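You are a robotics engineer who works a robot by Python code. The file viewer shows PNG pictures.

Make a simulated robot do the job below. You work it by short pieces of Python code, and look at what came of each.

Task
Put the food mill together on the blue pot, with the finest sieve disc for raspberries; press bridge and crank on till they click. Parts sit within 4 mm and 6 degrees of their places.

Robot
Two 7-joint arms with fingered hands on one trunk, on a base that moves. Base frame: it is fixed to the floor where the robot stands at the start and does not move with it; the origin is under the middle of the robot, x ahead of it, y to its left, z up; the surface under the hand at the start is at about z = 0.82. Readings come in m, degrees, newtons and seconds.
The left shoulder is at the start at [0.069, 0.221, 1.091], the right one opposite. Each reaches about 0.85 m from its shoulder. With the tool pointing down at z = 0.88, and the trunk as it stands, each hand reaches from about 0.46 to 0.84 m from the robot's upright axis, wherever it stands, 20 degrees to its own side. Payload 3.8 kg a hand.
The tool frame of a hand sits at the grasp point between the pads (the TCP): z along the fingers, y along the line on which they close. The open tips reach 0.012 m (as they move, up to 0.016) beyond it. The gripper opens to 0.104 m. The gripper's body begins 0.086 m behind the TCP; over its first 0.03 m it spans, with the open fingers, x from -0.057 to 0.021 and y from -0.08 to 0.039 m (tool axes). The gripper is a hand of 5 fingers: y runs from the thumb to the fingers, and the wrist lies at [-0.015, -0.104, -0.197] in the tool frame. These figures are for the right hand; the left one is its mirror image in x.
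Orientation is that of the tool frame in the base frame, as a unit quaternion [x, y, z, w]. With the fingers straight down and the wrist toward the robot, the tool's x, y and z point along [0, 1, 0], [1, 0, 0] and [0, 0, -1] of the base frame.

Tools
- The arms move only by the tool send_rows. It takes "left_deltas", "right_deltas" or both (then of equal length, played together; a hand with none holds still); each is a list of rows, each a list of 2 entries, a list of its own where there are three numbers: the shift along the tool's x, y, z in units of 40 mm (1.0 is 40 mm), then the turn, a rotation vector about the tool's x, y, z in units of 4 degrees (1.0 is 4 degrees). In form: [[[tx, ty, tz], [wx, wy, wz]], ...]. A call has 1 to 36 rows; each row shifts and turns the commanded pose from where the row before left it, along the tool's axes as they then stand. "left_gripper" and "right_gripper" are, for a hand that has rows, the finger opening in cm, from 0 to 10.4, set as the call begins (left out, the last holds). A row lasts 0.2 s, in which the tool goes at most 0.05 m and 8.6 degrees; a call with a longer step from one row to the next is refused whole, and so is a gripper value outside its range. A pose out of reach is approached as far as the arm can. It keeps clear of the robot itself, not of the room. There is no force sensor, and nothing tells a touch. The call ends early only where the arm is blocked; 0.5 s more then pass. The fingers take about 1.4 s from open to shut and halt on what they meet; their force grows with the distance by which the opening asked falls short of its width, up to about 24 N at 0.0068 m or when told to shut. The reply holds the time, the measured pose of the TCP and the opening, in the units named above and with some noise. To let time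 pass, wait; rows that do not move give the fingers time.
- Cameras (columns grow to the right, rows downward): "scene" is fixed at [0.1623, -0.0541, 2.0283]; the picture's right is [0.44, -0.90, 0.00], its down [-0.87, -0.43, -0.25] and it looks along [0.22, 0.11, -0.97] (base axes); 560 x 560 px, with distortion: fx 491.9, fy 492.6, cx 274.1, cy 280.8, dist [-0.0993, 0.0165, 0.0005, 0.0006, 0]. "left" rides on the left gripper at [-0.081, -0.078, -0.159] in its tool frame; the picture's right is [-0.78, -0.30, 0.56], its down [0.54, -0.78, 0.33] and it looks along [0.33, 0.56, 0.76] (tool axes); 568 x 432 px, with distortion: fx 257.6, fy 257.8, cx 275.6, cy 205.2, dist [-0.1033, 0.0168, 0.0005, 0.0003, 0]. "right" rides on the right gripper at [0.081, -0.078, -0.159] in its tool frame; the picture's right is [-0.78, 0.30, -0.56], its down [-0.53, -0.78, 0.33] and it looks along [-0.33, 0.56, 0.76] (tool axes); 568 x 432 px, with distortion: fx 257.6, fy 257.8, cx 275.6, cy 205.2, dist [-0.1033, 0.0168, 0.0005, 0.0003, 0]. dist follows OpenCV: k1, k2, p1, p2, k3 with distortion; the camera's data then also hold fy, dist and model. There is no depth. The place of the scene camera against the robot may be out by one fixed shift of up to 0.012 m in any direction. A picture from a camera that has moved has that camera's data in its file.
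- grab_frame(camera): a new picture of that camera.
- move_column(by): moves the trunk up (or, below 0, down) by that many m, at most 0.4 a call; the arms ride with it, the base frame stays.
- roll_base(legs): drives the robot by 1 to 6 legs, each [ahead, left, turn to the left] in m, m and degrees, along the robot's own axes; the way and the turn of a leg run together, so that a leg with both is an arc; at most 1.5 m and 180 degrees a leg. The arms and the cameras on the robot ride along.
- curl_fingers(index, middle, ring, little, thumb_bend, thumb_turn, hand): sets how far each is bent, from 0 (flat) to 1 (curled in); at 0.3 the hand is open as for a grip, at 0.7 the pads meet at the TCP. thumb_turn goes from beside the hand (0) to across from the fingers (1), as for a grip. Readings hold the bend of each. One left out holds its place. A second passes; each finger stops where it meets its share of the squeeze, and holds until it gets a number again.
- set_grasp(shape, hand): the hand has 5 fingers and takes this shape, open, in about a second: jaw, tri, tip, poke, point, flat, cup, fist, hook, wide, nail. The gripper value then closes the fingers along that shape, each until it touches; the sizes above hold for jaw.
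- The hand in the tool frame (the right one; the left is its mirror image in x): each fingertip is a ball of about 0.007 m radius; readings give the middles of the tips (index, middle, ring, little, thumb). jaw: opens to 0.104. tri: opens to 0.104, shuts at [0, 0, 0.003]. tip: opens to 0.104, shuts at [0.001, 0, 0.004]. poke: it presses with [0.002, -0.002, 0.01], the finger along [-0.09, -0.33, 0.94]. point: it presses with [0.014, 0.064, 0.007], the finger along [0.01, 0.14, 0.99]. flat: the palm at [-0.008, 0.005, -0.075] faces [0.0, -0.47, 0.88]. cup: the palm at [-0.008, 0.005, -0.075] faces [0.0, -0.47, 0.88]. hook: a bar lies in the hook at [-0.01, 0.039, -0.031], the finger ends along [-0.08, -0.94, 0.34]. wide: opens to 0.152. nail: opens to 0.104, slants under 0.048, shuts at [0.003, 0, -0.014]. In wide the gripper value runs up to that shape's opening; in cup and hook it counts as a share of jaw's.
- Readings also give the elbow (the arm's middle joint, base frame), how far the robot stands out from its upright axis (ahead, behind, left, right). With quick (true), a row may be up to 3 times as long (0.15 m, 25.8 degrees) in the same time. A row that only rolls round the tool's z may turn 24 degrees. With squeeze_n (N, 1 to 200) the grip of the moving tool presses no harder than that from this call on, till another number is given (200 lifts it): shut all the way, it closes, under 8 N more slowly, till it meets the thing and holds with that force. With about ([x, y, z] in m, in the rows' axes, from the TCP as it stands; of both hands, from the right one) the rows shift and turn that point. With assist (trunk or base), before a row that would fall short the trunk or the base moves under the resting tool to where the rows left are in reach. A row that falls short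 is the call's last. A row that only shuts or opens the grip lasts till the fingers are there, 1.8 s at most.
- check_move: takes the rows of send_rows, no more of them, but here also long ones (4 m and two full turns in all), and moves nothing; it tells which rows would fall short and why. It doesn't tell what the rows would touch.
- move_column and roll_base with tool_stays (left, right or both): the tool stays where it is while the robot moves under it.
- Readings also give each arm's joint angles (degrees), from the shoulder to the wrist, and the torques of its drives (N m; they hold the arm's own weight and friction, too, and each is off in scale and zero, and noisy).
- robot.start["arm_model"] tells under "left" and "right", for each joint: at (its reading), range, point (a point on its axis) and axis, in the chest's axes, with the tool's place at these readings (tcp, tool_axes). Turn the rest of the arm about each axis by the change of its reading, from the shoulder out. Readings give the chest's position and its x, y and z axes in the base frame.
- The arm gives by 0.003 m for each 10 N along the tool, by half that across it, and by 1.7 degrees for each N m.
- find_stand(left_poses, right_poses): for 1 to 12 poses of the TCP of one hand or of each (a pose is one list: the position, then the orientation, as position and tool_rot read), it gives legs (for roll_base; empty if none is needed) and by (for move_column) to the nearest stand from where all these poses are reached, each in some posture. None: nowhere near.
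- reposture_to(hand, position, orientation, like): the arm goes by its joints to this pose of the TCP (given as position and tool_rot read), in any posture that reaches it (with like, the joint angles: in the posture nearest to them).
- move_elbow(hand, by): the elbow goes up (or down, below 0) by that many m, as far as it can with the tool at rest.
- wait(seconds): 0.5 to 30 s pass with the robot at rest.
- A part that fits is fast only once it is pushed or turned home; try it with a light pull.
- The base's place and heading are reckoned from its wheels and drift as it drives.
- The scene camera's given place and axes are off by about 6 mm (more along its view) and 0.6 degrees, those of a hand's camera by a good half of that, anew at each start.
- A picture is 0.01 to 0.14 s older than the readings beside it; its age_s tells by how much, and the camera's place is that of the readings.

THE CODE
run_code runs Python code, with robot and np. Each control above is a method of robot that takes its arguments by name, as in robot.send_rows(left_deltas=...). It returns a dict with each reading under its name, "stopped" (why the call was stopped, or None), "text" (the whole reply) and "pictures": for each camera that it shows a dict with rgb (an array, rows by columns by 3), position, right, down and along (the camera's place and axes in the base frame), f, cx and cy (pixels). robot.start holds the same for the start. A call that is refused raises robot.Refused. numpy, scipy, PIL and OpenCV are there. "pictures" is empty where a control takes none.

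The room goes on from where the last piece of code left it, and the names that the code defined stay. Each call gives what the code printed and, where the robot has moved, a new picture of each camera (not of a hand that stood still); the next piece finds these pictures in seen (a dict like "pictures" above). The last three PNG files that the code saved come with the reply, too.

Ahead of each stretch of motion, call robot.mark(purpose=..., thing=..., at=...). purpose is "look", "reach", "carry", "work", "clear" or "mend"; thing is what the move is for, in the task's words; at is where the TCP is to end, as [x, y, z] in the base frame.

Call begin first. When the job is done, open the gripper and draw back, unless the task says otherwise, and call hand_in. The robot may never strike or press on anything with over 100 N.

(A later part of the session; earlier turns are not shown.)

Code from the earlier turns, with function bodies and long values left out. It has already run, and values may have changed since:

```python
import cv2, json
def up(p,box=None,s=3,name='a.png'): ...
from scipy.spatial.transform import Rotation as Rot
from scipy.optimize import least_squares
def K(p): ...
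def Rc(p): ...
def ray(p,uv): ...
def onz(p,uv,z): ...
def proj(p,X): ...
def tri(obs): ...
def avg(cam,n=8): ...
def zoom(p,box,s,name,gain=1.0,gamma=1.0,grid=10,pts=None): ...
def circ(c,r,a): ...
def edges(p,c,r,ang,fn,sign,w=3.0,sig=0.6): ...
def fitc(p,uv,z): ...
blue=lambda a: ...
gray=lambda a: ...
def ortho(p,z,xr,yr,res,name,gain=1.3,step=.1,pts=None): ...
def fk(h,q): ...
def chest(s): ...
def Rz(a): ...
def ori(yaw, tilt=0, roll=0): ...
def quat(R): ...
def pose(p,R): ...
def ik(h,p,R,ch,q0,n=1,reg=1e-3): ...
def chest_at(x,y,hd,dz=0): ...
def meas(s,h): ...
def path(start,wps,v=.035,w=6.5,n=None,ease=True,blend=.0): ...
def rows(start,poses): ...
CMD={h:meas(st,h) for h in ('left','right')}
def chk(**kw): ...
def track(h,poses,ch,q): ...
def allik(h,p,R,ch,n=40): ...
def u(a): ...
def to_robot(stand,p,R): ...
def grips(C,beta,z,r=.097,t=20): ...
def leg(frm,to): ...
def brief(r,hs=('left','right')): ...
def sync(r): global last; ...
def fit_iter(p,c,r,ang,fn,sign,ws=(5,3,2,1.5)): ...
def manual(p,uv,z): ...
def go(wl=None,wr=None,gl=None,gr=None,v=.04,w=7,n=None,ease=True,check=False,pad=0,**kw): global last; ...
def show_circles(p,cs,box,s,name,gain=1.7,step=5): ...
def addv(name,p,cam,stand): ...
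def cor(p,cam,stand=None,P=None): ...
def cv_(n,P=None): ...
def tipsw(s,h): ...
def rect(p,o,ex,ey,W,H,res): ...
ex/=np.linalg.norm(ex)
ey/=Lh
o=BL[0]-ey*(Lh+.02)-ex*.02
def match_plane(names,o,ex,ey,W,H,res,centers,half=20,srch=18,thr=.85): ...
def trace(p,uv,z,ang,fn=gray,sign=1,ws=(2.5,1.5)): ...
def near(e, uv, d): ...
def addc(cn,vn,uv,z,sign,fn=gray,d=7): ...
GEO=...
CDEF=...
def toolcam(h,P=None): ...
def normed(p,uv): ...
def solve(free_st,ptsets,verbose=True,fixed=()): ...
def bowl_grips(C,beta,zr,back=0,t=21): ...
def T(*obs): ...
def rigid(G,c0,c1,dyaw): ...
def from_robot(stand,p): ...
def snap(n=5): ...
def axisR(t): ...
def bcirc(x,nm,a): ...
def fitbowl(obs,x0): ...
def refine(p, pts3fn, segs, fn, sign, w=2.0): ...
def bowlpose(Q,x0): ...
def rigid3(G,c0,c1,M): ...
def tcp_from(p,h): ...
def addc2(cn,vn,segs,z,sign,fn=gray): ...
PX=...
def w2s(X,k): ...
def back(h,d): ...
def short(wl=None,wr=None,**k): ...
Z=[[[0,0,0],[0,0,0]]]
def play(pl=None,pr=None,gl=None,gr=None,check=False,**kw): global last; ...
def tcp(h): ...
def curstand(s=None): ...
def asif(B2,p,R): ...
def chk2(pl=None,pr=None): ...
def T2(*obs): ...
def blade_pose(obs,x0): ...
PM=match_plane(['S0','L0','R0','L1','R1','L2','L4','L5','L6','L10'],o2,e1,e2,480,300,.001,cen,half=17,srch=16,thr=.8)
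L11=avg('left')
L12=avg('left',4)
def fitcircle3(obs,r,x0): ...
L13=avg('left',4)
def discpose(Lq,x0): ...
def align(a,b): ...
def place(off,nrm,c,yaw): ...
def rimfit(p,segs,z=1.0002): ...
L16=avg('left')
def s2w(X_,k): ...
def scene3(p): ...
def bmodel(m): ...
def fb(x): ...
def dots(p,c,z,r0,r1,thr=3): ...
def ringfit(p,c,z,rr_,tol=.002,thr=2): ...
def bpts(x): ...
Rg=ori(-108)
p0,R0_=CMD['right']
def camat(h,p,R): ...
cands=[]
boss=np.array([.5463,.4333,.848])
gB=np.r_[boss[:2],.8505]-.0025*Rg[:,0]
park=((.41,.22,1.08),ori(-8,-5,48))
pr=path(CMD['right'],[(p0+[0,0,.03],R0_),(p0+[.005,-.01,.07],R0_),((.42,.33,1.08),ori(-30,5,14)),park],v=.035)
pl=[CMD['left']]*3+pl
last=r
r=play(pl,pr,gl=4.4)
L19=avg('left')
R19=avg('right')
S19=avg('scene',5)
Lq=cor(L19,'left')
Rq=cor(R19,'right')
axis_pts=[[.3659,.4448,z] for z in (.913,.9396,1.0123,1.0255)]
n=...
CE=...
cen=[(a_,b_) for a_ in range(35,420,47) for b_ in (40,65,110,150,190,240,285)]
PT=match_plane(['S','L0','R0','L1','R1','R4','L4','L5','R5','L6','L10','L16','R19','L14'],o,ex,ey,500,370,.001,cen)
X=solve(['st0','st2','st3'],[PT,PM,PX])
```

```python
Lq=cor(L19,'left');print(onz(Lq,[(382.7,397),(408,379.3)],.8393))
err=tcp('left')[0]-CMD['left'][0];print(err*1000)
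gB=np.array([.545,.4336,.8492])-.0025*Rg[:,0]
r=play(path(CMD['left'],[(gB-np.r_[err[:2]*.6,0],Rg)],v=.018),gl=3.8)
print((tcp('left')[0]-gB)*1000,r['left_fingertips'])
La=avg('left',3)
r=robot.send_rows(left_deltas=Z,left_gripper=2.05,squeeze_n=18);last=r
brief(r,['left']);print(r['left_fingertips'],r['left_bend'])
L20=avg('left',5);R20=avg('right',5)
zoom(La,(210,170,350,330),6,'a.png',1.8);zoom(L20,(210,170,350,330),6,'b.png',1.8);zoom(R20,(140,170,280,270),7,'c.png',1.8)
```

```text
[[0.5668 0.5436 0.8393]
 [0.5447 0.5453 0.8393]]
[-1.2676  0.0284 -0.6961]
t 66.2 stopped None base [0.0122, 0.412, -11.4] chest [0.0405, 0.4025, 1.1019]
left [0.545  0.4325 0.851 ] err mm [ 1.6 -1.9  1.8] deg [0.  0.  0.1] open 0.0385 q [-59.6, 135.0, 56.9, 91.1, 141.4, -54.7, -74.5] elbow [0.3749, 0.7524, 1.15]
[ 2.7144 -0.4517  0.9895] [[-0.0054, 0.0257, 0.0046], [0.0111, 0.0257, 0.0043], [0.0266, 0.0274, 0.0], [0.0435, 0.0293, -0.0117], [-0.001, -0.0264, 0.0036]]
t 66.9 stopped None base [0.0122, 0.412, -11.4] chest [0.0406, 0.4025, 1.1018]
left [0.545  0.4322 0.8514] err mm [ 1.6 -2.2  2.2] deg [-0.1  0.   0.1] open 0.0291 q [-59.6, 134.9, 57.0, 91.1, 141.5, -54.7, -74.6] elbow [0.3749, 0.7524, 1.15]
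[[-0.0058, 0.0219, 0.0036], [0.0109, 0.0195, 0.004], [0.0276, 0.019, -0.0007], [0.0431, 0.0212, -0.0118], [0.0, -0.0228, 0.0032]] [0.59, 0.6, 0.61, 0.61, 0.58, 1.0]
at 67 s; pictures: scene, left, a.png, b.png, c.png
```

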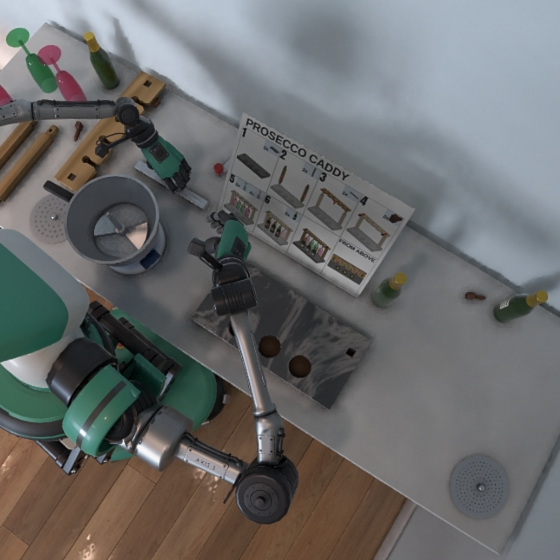

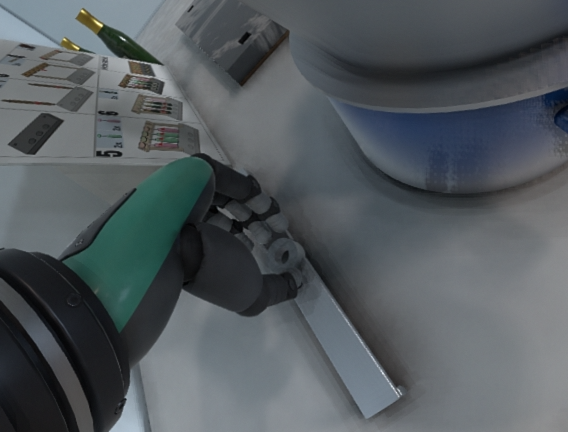

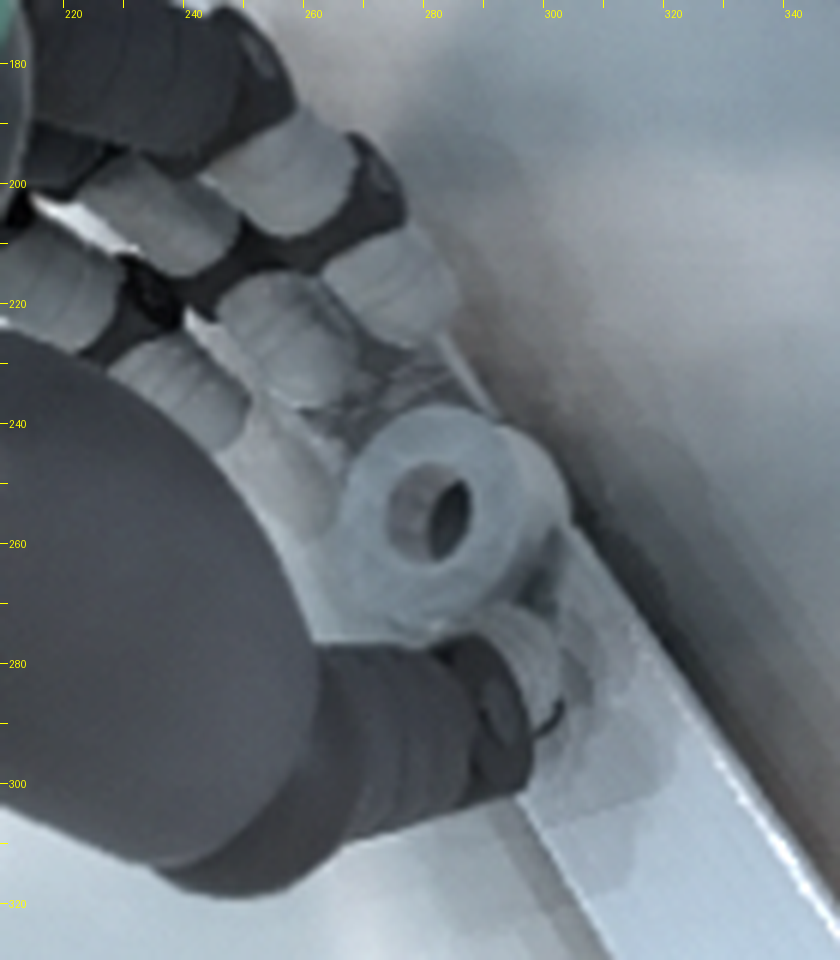

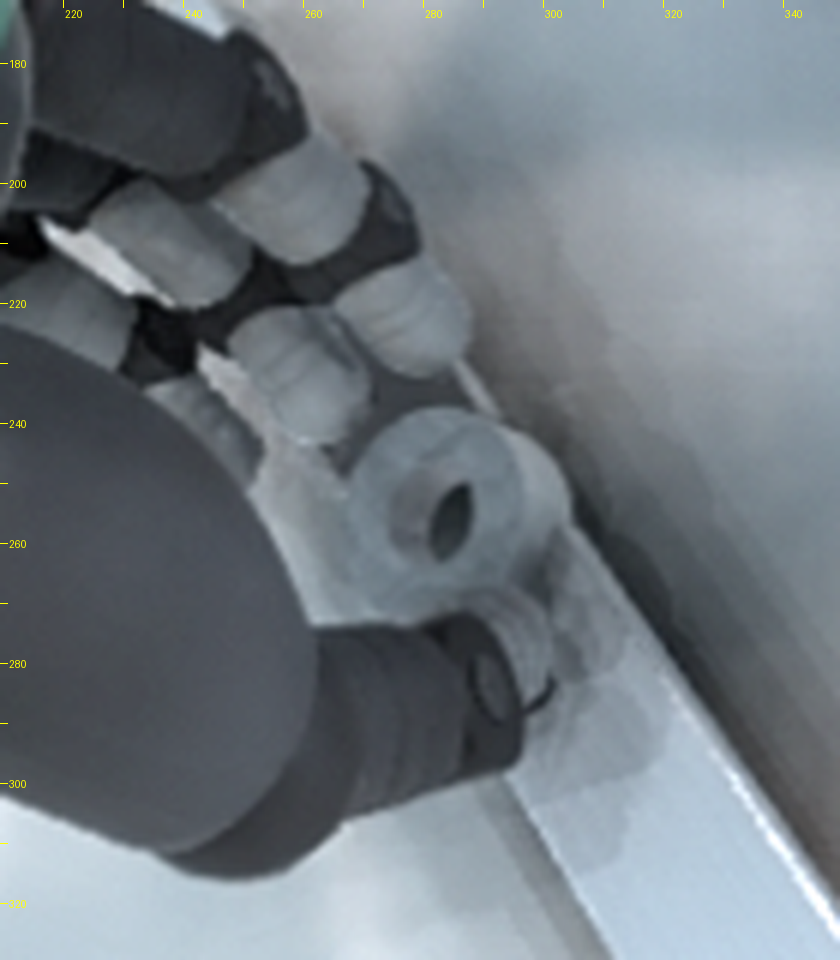

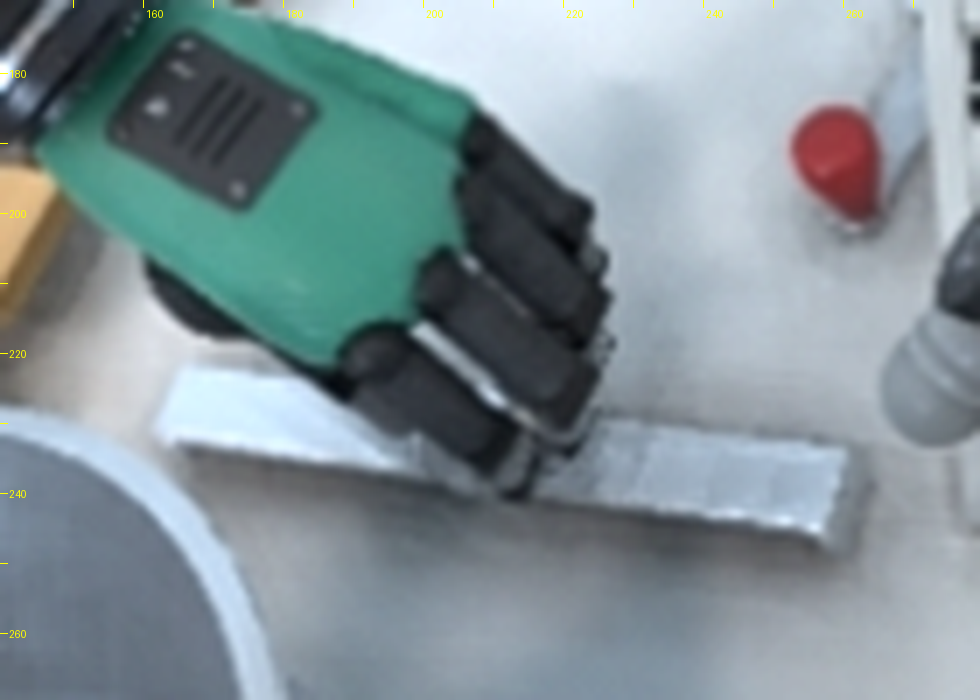

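```python
r=robot.wait(seconds=.5);last=r;brief(r,['left']);print(r['left_fingertips'],r['left_bend'])
L21=avg('left',5);Lq=cor(L21,'left');p,R=tcp('left')
bt=[(267.3,257),(272,243),(283,237.3),(293,243),(296.8,254),(293,267)]
for z in (.844,.846,.848):
    q=manual(Lq,bt,z);print(q,R.T@(np.r_[q[:2],z]-p))
zoom(Lq,(230,190,330,310),8,'a.png',2.2,pts=proj(Lq,np.array(r['left_fingertips'])@R.T+p))
```

```text
t 67.4 stopped None base [0.0123, 0.412, -11.3] chest [0.0407, 0.403, 1.1018]
left [0.5438 0.4347 0.8504] err mm [0.4 0.3 1.2] deg [0.  0.  0.1] open 0.0236 q [-59.5, 134.9, 56.9, 91.1, 141.4, -54.8, -74.5] elbow [0.3761, 0.7534, 1.1498]
[[-0.0064, 0.0174, 0.0036], [0.0113, 0.0184, 0.004], [0.0276, 0.0149, -0.0002], [0.0437, 0.0157, -0.0117], [0.0003, -0.0209, 0.0027]] [0.63, 0.62, 0.65, 0.65, 0.6, 1.0]
[0.5456 0.4347 0.0136] [ 0.0015 -0.0003  0.0063]
[0.545  0.4359 0.0134] [ 0.0005 -0.0013  0.0043]
[0.5443 0.4371 0.0133] [-0.0005 -0.0022  0.0023]
at 67 s; pictures: scene, left, a.png
```

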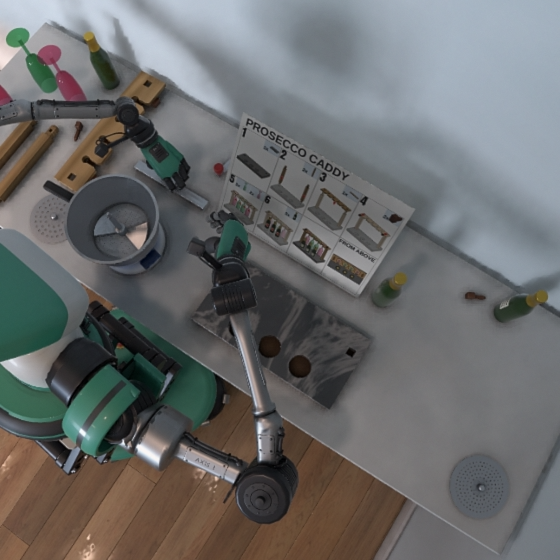

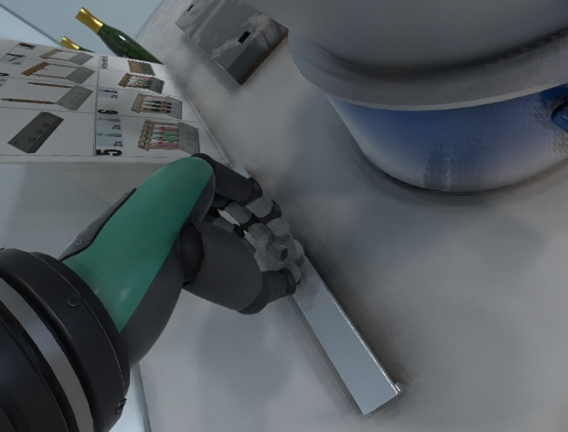

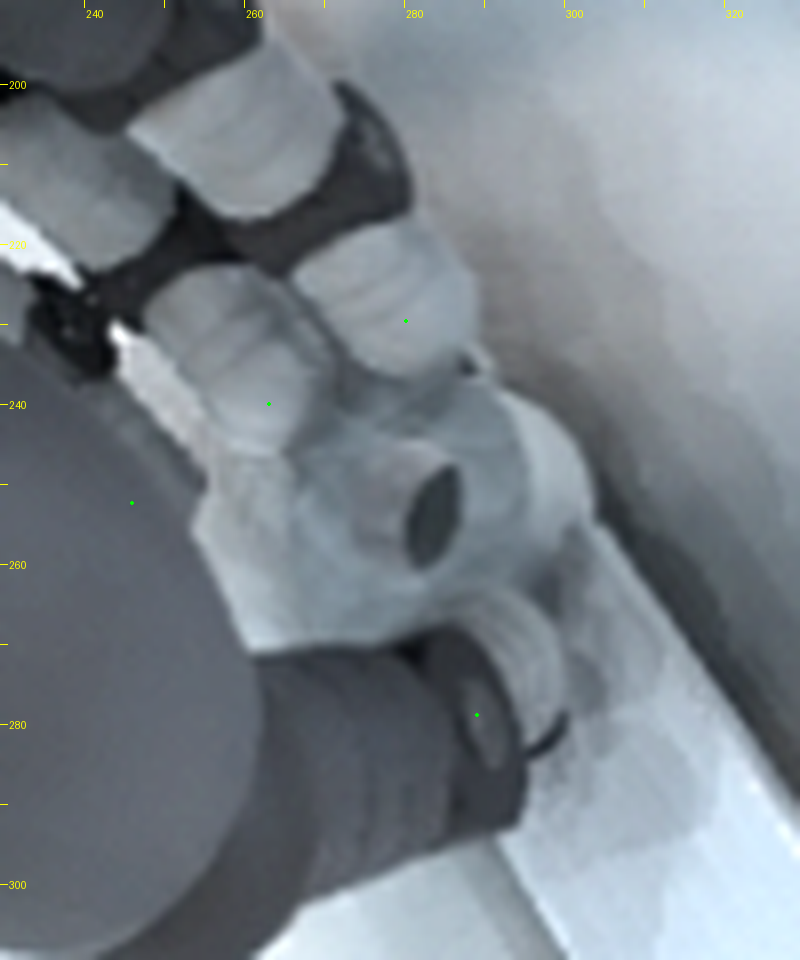

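```python
robot.mark(purpose='carry',thing='bridge',at=[.362,.445,1.017])
p0=CMD['left'][0]
r=play([(p0+[.0,0,z],Rg) for z in (.006,.014,.024,.036)]);print(r['left_fingertips'])
L22=avg('left',5);R22=avg('right',5)
zoom(L22,(210,170,430,432),4,'a.png',1.8);zoom(R22,(140,170,280,270),7,'c.png',1.6)
```

```text
t 68.6 stopped None base [0.0122, 0.412, -11.4] chest [0.0408, 0.4025, 1.1018]
left [0.5423 0.4332 0.8842] err mm [-1.1 -1.2 -1. ] deg [0.  0.  0.1] open 0.0214 q [-55.8, 134.2, 57.8, 92.2, 141.9, -57.7, -72.0] elbow [0.3678, 0.7602, 1.1669]
[[-0.0064, 0.0174, 0.0036], [0.0106, 0.0168, 0.0044], [0.0277, 0.0182, -0.0002], [0.0426, 0.0194, -0.0125], [-0.0003, -0.0182, 0.0037]]
at 69 s; pictures: scene, left, a.png, c.png
```

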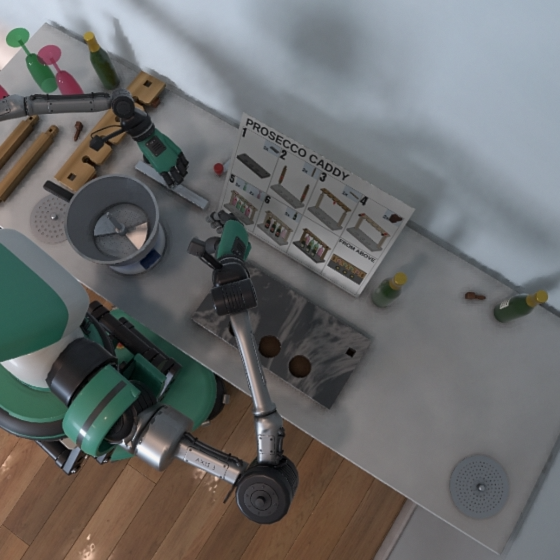

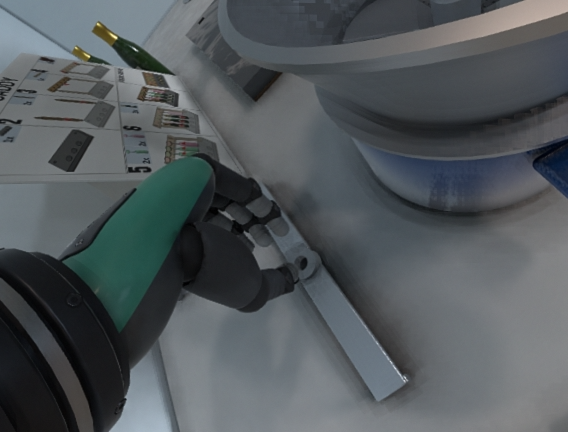

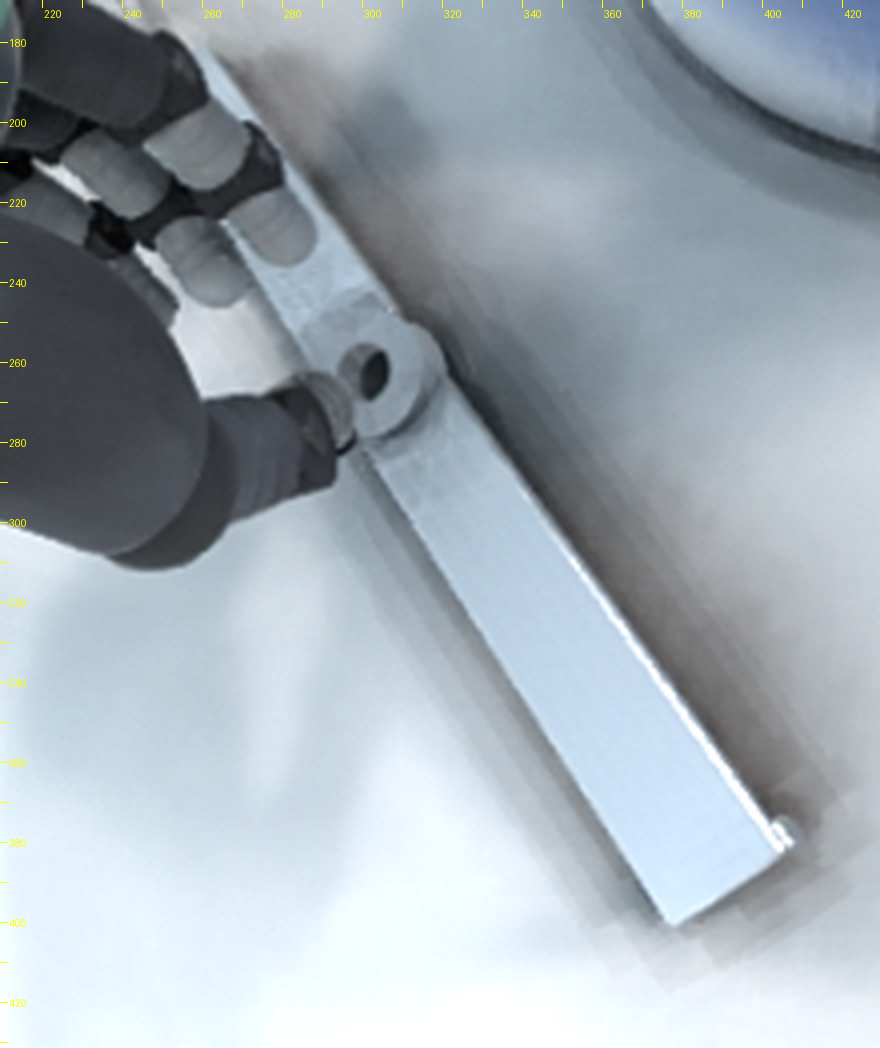

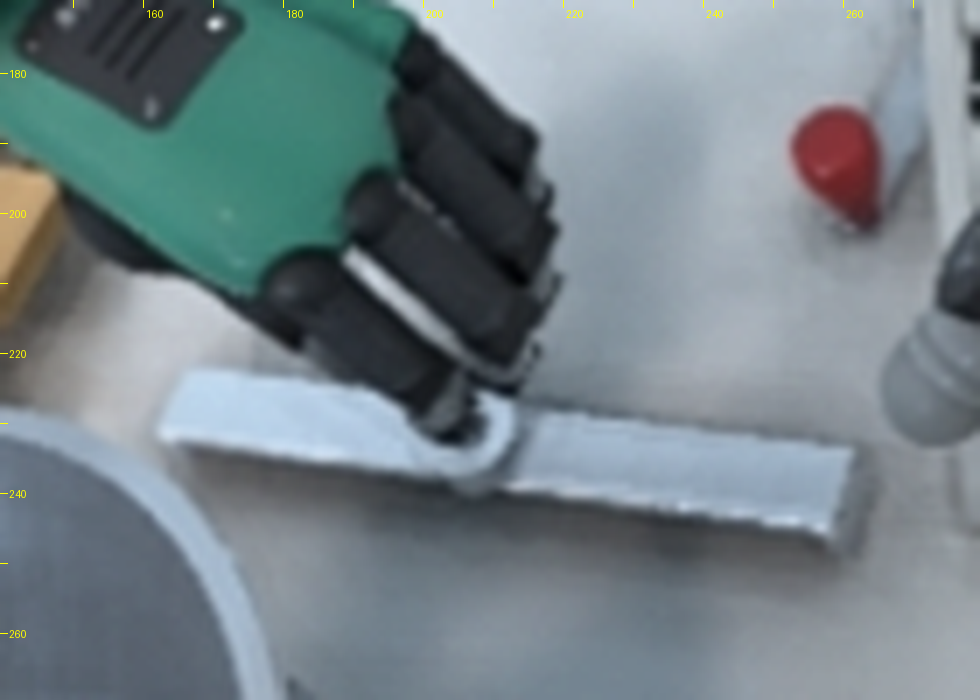

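```python
Lq=cor(L22,'left');Rq=cor(R22,'right')
print(onz(Lq,[(377.3,400.5),(405.5,382.5)],.8393),onz(Lq,(300.7,262),.8455),onz(Rq,[(260.3,233.7),(256.8,245),(164.5,222),(160.5,231.5)],.8393))
boss=np.r_[onz(Lq,(300.7,262),.8455)[:2],.8455]
for yaw in (-186,-176,-166,-156):
  for ti in (0,6):
    Rn=ori(yaw,ti);g=np.r_[boss[:2],.841]-.0025*Rn[:,0]
    pl=path(CMD['left'],[(g+[0,0,.04],Rn),(g,Rn)],v=.025,w=8)
    print(yaw,ti,chk2(pl))
    t=track('left',pl,chest(last),last['left_joint angles']);print('   ',round(t[-1][0],2),t[-1][1].round(),t[-1][2][3].round(2),t[-1][2][5].round(2))
```

```text
[[0.567  0.5409 0.8393]
 [0.544  0.5435 0.8393]] [0.5443 0.431  0.8455] [[0.549  0.3216 0.8393]
 [0.5259 0.3243 0.8393]
 [0.5709 0.5468 0.8393]
 [0.5475 0.5472 0.8393]]
-186 0 left hand would fall short: row 7, 8, 9, 10, 11, 12 (row 7: joint 1, 2 at its end (1 is at the shoulder); short by 0.003 m and 8.0 degrees; another posture of the arm reaches the last pose; with assist the robot looks for a place 
    4.83 [ -64.  145.   63.   83.  131.  -89. -135.] [0.4  0.7  1.14] [0.6  0.46 1.06]
-186 6 left hand would fall short: row 6, 7, 8, 9, 10, 11, 12 (row 6: joint 1, 2 at its end (1 is at the shoulder); short by 0.001 m and 5.0 degrees; another posture of the arm reaches the last pose; with assist the robot looks for a pla
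    6.01 [ -64.  145.   62.   81.  135.  -91. -136.] [0.4  0.7  1.14] [0.61 0.47 1.06]
-176 0 left hand would fall short: row 7, 8, 9, 10, 11 (row 7: joint 1, 2 at its end (1 is at the shoulder); short by 0.001 m and 7.0 degrees; another posture of the arm reaches the last pose; with assist the robot looks for a place from
    4.05 [ -64.  145.   62.   82.  135.  -86. -128.] [0.4  0.7  1.14] [0.61 0.47 1.06]
-176 6 left hand would fall short: row 6, 7, 8, 9, 10, 11 (row 6: joint 1, 2 at its end (1 is at the shoulder); short by 0.001 m and 4.0 degrees; another posture of the arm reaches the last pose; with assist the robot looks for a place f
    5.1 [ -64.  145.   61.   79.  139.  -88. -130.] [0.4  0.7  1.14] [0.62 0.48 1.05]
-166 0 left hand would fall short: row 7, 8, 9 (row 7: joint 1, 2 at its end (1 is at the shoulder); short by 0.002 m and 7.0 degrees; another posture of the arm reaches the last pose; with assist the robot looks for a place from which t
    3.16 [ -64.  145.   61.   80.  138.  -83. -121.] [0.4  0.7  1.14] [0.62 0.48 1.05]
-166 6 left hand would fall short: row 6, 7, 8, 9 (row 6: joint 1, 2 at its end (1 is at the shoulder); short by 0.002 m and 6.0 degrees; another posture of the arm reaches the last pose; with assist the robot looks for a place from whic
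    4.06 [ -64.  145.   59.   78.  144.  -85. -124.] [0.4  0.7  1.14] [0.63 0.49 1.04]
-156 0 left hand would fall short: row 7, 8 (row 7: joint 1, 2 at its end (1 is at the shoulder); short by 0.004 m and 6.0 degrees; another posture of the arm reaches the last pose; with assist the robot looks for a place from which the 
    2.18 [ -64.  145.   60.   79.  142.  -80. -115.] [0.4  0.7  1.14] [0.62 0.48 1.05]
-156 6 left hand would fall short: row 6, 7, 8, 9 (row 6: joint 1, 2 at its end (1 is at the shoulder); short by 0.001 m and 5.0 degrees; another posture of the arm reaches the last pose; with assist the robot looks for a place from whic
    2.92 [ -64.  145.   58.   77.  148.  -82. -118.] [0.4  0.71 1.14] [0.63 0.5  1.04]
at 69 s; pictures: scene
```

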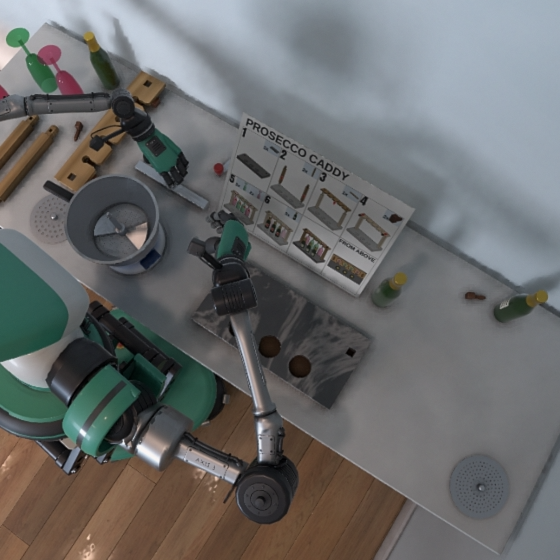

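```python
Bc=curstand();hub=w2s(X[-len(PX)+3],3);print(Bc,hub)
for B3 in [(.012,.412,-22),(.012,.412,-28),(.0,.44,-28),(.0,.40,-28),(-.01,.44,-34)]:
    f=lambda p,R:asif(B3,p,R);print(B3,to_robot(B3,(.363,.445,0),np.eye(3))[0].round(2))
    Rn=ori(-176);g=np.r_[boss[:2],.841]
    wl=[f(*CMD['left']),f(g+[0,0,.04],Rn),f(g,Rn),f(g+[0,0,.2],ori(-150)),f((.363,.445,1.06),ori(-80)),f((.363,.445,.995),ori(-80))]
    print(' bridge',chk2(path(CMD['left'],wl,v=.06,w=12),path(CMD['right'],[f(*park)],v=.05))[:130])
    wl=[f(*CMD['left']),f((.68,.36,.95),ori(-65)),f((hub[0],hub[1],.835),ori(-65,0)),f((.6,.42,1.08),ori(-70)),f((.362,.443,1.08),ori(-90)),f((.362,.443,1.01),ori(-90))]
    print(' crank',chk2(path(CMD['left'],wl,v=.06,w=12),path(CMD['right'],[f(*park)],v=.05))[:130])
```

```text
(0.0122, 0.412, np.float64(-11.554899992375141)) [0.7095 0.3198 0.8375]
(0.012, 0.412, -22) [0.31 0.16 0.  ]
 bridge left hand would fall short: row 19, 20 (row 19: joint 4 at its end (1 is at the shoulder); short by 0.003 m and 0.0 degrees; the l
 crank every row is in reach
(0.012, 0.412, -28) [0.29 0.19 0.  ]
 bridge left hand would fall short: row 20, 21 (row 20: joint 4 at its end (1 is at the shoulder); short by 0.023 m and 3.0 degrees; the l
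 crank left hand would fall short: row 20 (row 20: joint 4 at its end (1 is at the shoulder); short by 0.029 m and 0.0 degrees; the last 
(0.0, 0.44, -28) [0.32 0.17 0.  ]
 bridge left hand would fall short: row 19, 20 (row 19: joint 4 at its end (1 is at the shoulder); short by 0.006 m and 1.0 degrees; the l
 crank every row is in reach
(0.0, 0.4, -28) [0.3  0.21 0.  ]
 bridge left hand would fall short: row 20, 21 (row 20: joint 4 at its end (1 is at the shoulder); short by 0.012 m and 2.0 degrees; the l
 crank left hand would fall short: row 20 (row 20: joint 4 at its end (1 is at the shoulder); short by 0.015 m and 0.0 degrees; the last 
(-0.01, 0.44, -34) [0.31 0.21 0.  ]
 bridge left hand would fall short: row 20, 21 (row 20: joint 4 at its end (1 is at the shoulder); short by 0.014 m and 2.0 degrees; the l
 crank left hand would fall short: row 20 (row 20: joint 4 at its end (1 is at the shoulder); short by 0.02 m and 0.0 degrees; the last p
at 69 s; pictures: scene
```

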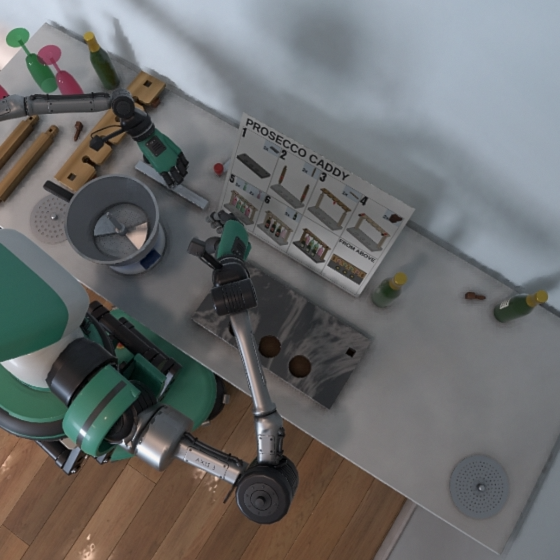

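```python
for B3 in [(-.01,.41,-22),(-.02,.41,-24),(-.01,.43,-24),(-.02,.39,-22)]:
    f=lambda p,R:asif(B3,p,R);print(B3,to_robot(B3,(.363,.445,0),np.eye(3))[0].round(2))
    for yg,yp in ((-176,-80),(-186,-90)):
        Rn=ori(yg);g=np.r_[boss[:2],.841]
        wl=[f(*CMD['left']),f(g+[0,0,.04],Rn),f(g,Rn),f(g+[0,0,.2],ori(-150)),f((.363,.445,1.06),ori(yp)),f((.363,.445,.99),ori(yp))]
        print(' bridge',yg,chk2(path(CMD['left'],wl,v=.06,w=12),path(CMD['right'],[f(*park)],v=.05))[:130])
    wl=[f(*CMD['left']),f((.68,.36,.95),ori(-65)),f((hub[0],hub[1],.835),ori(-65,0)),f((.6,.42,1.08),ori(-70)),f((.362,.443,1.08),ori(-90)),f((.362,.443,1.01),ori(-90))]
    print(' crank',chk2(path(CMD['left'],wl,v=.06,w=12),path(CMD['right'],[f(*park)],v=.05))[:130])
```

```text
(-0.01, 0.41, -22) [0.33 0.17 0.  ]
 bridge -176 left hand would fall short: row 20 (row 20: joint 4 at its end (1 is at the shoulder); short by 0.009 m and 0.0 degrees; the last 
 bridge -186 every row is in reach
 crank left hand would fall short: row 8 (row 8: joint 1, 2 at its end (1 is at the shoulder); short by 0.016 m and 0.0 degrees; another 
(-0.02, 0.41, -24) [0.34 0.19 0.  ]
 bridge -176 every row is in reach
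 bridge -186 every row is in reach
 crank every row is in reach
(-0.01, 0.43, -24) [0.33 0.17 0.  ]
 bridge -176 left hand would fall short: row 20 (row 20: joint 4 at its end (1 is at the shoulder); short by 0.016 m and 0.0 degrees; the last 
 bridge -186 every row is in reach
 crank left hand would fall short: row 8 (row 8: joint 1, 2 at its end (1 is at the shoulder); short by 0.011 m and 0.0 degrees; another 
(-0.02, 0.39, -22) [0.33 0.19 0.  ]
 bridge -176 every row is in reach
 bridge -186 every row is in reach
 crank every row is in reach
at 69 s; pictures: scene
```

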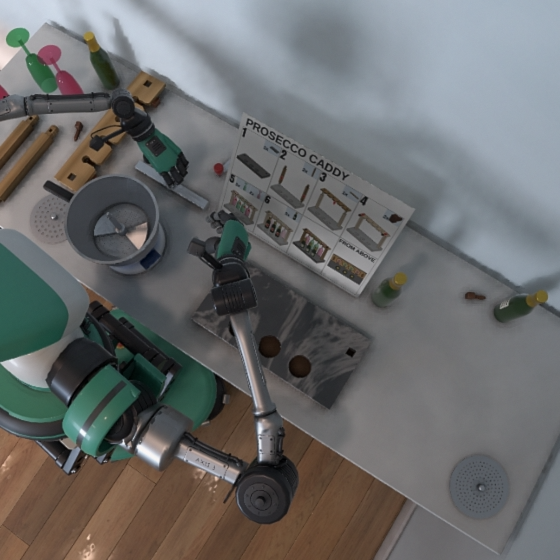

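```python
robot.mark(purpose='mend',thing='bridge',at=[.544,.431,.841])
r=robot.roll_base(legs=[leg(Bc,(-.02,.395,-24))],tool_stays='both');last=r;brief(r);print(curstand())
for h in CMD: CMD[h]=tcp(h)
L23=avg('left',5);R23=avg('right',5)
```

```text
t 71.0 stopped None base [-0.0221, 0.3907, -24.3] chest [0.0058, 0.3813, 1.1032]
left [0.5433 0.4311 0.8851] err mm [-0.1 -3.3 -0.1] deg [-0.1  0.  -0.4] open 0.0215 q [-49.8, 113.7, 52.0, 95.7, 136.3, -62.2, -72.5] elbow [0.3563, 0.7485, 1.1486]
right [0.4088 0.2193 1.0799] err mm [-1.2 -0.7 -0.1] deg [-0.1  0.2 -0. ] open 0.0349 q [120.0, 54.0, -90.4, 117.7, -75.5, 43.8, -111.6] elbow [0.0279, -0.1147, 1.1566]
(-0.0221, 0.3907, np.float64(-24.13526585482043))
at 71 s; pictures: scene
```

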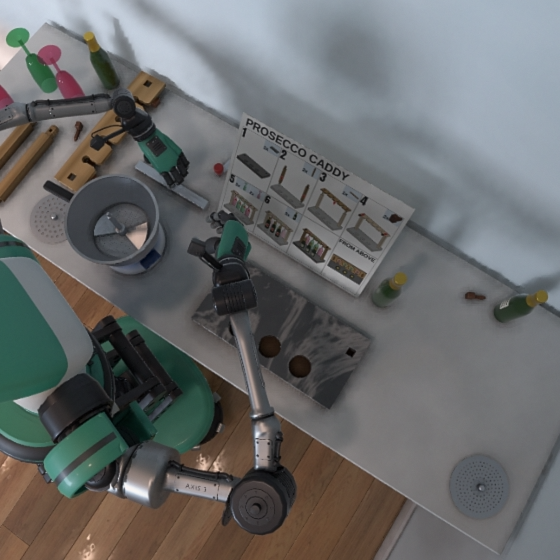

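```python
def track_uv(a,b,uv):
    g=lambda p:cv2.cvtColor(p['rgb'],cv2.COLOR_RGB2GRAY)
    q,s_,e_=cv2.calcOpticalFlowPyrLK(g(a),g(b),np.array(uv,np.float32).reshape(-1,1,2),None,winSize=(15,15),maxLevel=2);return q.reshape(-1,2)
items=[(L22,L23,'left',[(300.7,262),(377.3,400.5),(405.5,382.5),(262,100),(150,158),(75,150)],[.8455,.8393,.8393,.83,.87,.96]),
       (R22,R23,'right',[(260,233.7),(164.5,222),(259,193),(84,301),(345,329),(200,355),(283,115),(410,72),(77,231)],[.8393,.8393,.85,1.025,.85,.905,1.03,1.06,.84])]
Pa=[];Pb=[]
for a,b,h,uv,zs in items:
    q=track_uv(a,b,uv)
    for u0,u1,z in zip(uv,q,zs): Pa.append(onz(cor(a,h),u0,z));Pb.append(onz(cor(b,h),u1,z))
Pa=np.array(Pa);Pb=np.array(Pb);print(((Pb-Pa)[:,:2]*1000).round(1).T)
s=least_squares(lambda x:((Pa@Rot.from_rotvec([0,0,x[2]]).as_matrix().T)[:,:2]+x[:2]-Pb[:,:2]).ravel(),[0,0,0],loss='soft_l1',f_scale=.0004,x_scale=.001);T34=s.x;print(T34,np.abs(s.fun).max())
def t34(p): return Rot.from_rotvec([0,0,T34[2]]).as_matrix()@np.array(p)+[T34[0],T34[1],0]
boss4=t34(boss);print(boss4)
Rn=ori(-184);gB=np.r_[boss4[:2],.8405]-.0025*Rn[:,0]
pl=path(CMD['left'],[(gB+[0,0,.035],Rn)],w=8);print(chk2(pl+[(gB,Rn)]))
```

```text
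[[ 1.   0.9  1.2  1.7  0.  -1.5 -0.9 -1.4 -0.6 -1.2 -0.8 -2.3 -0.3  0.1 -0.8]
 [ 1.5  0.7  1.1  3.8  3.6  6.   0.9 -0.8  1.   1.   0.5  1.   0.9  0.3  1.4]]
[-0.0003  0.0008  0.0005] 0.004927741814189118
[0.5438 0.432  0.8455]
every row is in reach
at 71 s; pictures: scene
```

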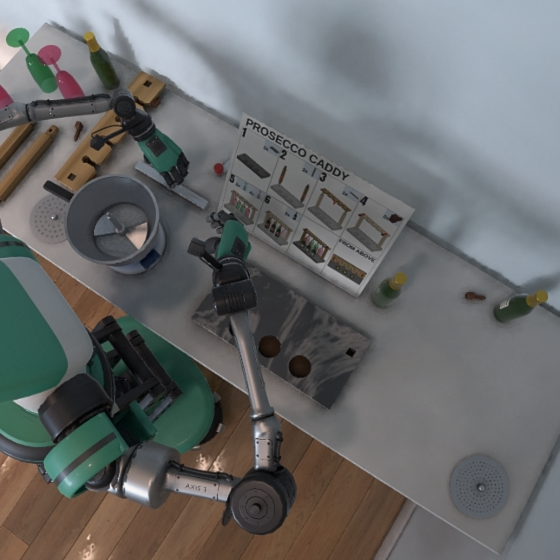

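```python
Rn=ori(-185);gB=np.r_[boss4[:2]+[.001,0],.8405]-.0025*Rn[:,0]
robot.mark(purpose='mend',thing='bridge',at=[float(x) for x in gB])
r=play(path(CMD['left'],[(gB+[0,0,.032],Rn)],w=8),gl=5.0)
L24=avg('left');Lq=cor(L24,'left')
def bridge_pts(c,ang,ztop):
    a=u(ang);b=u(ang+90);return np.array([np.r_[c[:2],ztop]+s*.1115*a+t*.0118*b for s in (-1,1) for t in (-1,1)])
zoom(Lq,(170,130,480,380),3.5,'a.png',1.8,pts=proj(Lq,np.vstack([circ(boss4,.0142,np.radians(np.arange(0,360,15.))),bridge_pts(boss4,84.5,.8393)])))
```

```text
t 73.7 stopped None base [-0.0221, 0.3908, -24.3] chest [0.0062, 0.3813, 1.1031]
left [0.546  0.4331 0.8734] err mm [ 1.  -1.4  0.9] deg [-0.2  0.1  0.1] open 0.0496 q [-62.2, 139.2, 57.9, 70.7, 134.3, -102.4, -137.8] elbow [0.414, 0.6276, 1.1447]
at 74 s; pictures: scene, left, a.png
```

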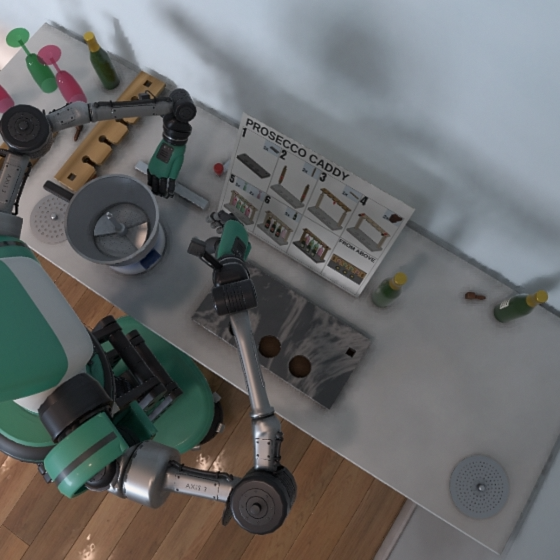

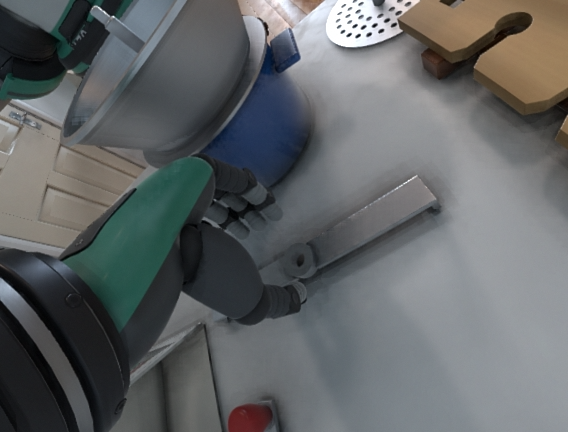

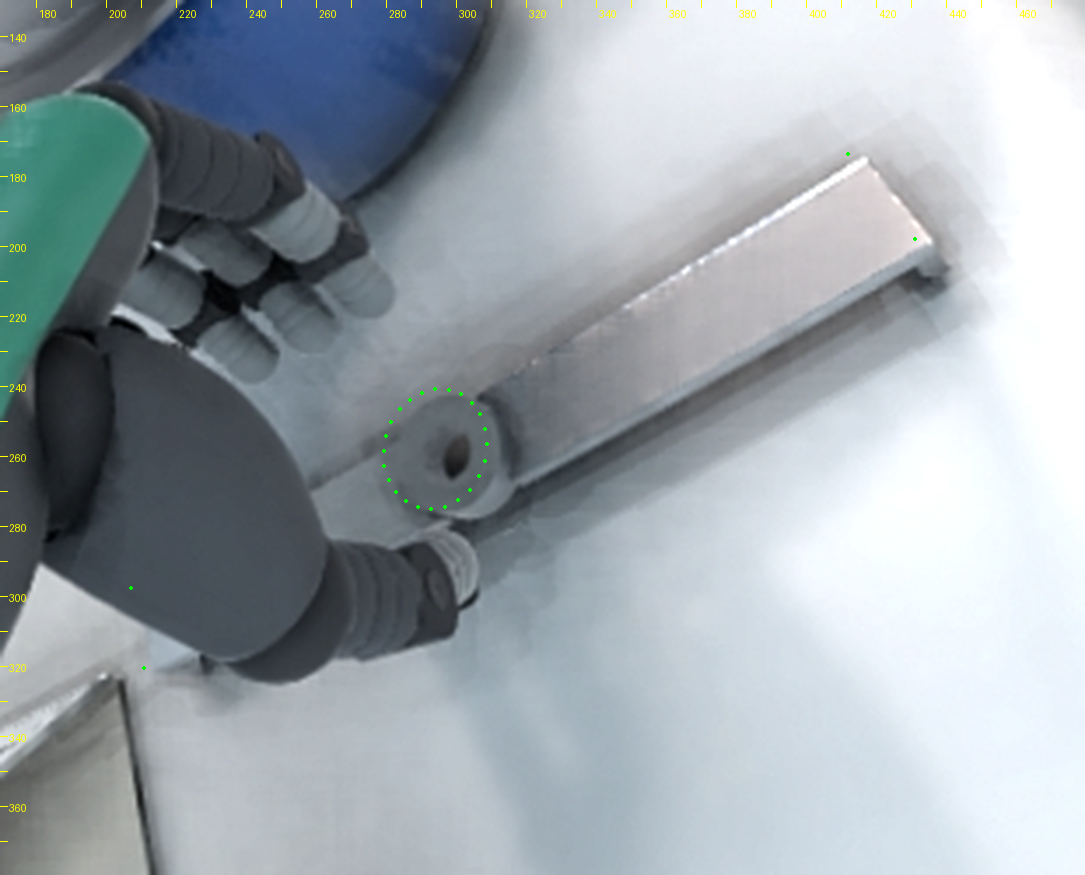

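```python
print(onz(Lq,(296.2,259.5),.8455),onz(Lq,[(416.5,174.5),(436,199)],.8393))
err=tcp('left')[0]-CMD['left'][0];print(err*1000)
b=onz(Lq,(296.2,259.5),.8455)
gB=np.r_[b[:2],.8425]-.0025*Rn[:,0]
r=play(path(CMD['left'],[(gB-np.r_[err[:2]*.5,0],Rn)],v=.016))
print((tcp('left')[0]-gB)*1000)
r=robot.send_rows(left_deltas=Z*5,left_gripper=1.6,squeeze_n=24);last=r
brief(r,['left']);print(r['left_fingertips'],r['left_bend'])
L25=avg('left',4);zoom(L25,(200,130,460,340),4.5,'a.png',2)
```

```text
[0.5467 0.4335 0.8455] [[0.5457 0.5461 0.8393]
 [0.569  0.5438 0.8393]]
[ 1.0997 -0.3982 -0.2216]
t 74.6 stopped None base [-0.0221, 0.3907, -24.3] chest [0.0073, 0.3802, 1.1006]
left [0.5462 0.4363 0.8433] err mm [-0.2  0.1  0.8] deg [-0.2  0.1  0.1] open 0.0496 q [-62.6, 140.6, 53.3, 70.1, 135.9, -98.5, -140.5] elbow [0.4158, 0.6204, 1.1428]
[-0.1161 -0.3156  0.3845]
t 76.9 stopped None base [-0.0221, 0.3908, -24.3] chest [0.0069, 0.3803, 1.1007]
left [0.5445 0.4354 0.8438] err mm [-1.9 -0.8  1.3] deg [-0.2  0.3  0.1] open 0.0202 q [-62.6, 140.5, 53.3, 70.2, 136.0, -98.6, -140.6] elbow [0.4197, 0.6233, 1.1429]
[[-0.0067, 0.0161, 0.0038], [0.0107, 0.0175, 0.0038], [0.0284, 0.0145, -0.0002], [0.0421, 0.0139, -0.0121], [-0.0005, -0.018, 0.0009]] [0.63, 0.63, 0.66, 0.66, 0.61, 1.0]
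at 77 s; pictures: scene, left, a.png
```

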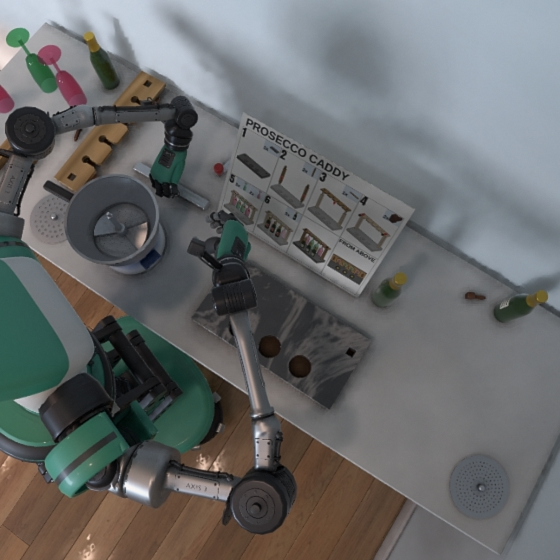

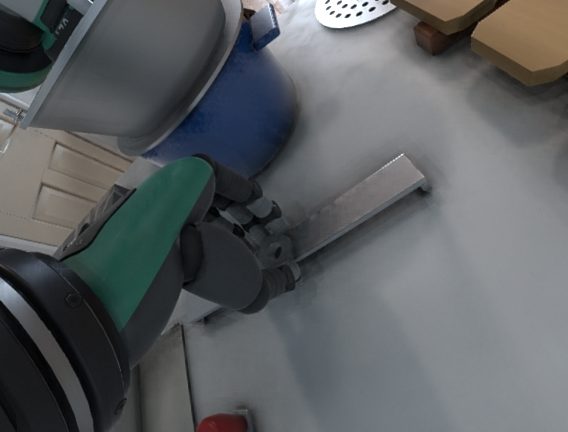

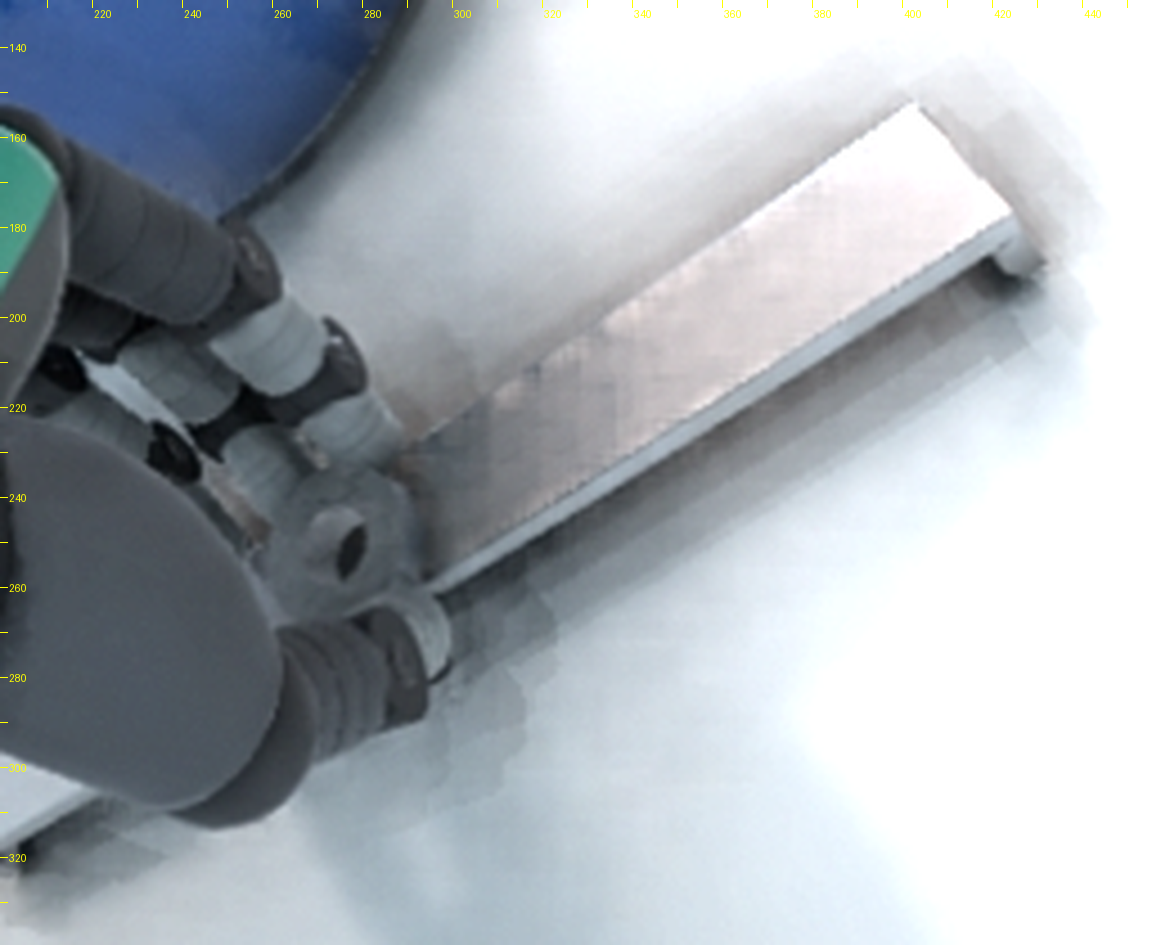

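```python
robot.mark(purpose='carry',thing='bridge',at=[.362,.445,1.005])
p0=CMD['left'][0]
r=play([(p0+[.0,0,z],Rn) for z in (.006,.015,.027,.04)]);print(r['left_fingertips'])
L26=avg('left',5);R26=avg('right',5)
zoom(L26,(180,130,460,340),4.2,'a.png',1.6);zoom(R26,(140,170,280,270),7,'c.png',1.6)
```

```text
t 78.7 stopped None base [-0.0221, 0.3908, -24.3] chest [0.0073, 0.3803, 1.1006]
left [0.5465 0.4342 0.8836] err mm [ 0.1 -2.   1.1] deg [-0.2  0.1  0.1] open 0.0203 q [-58.6, 140.1, 54.4, 70.9, 137.1, -102.4, -138.4] elbow [0.4139, 0.6258, 1.1567]
[[-0.0067, 0.0161, 0.0038], [0.0107, 0.0175, 0.0038], [0.0284, 0.0145, -0.0002], [0.0421, 0.0139, -0.0121], [0.0, -0.0176, 0.0017]]
at 79 s; pictures: scene, left, a.png, c.png
```

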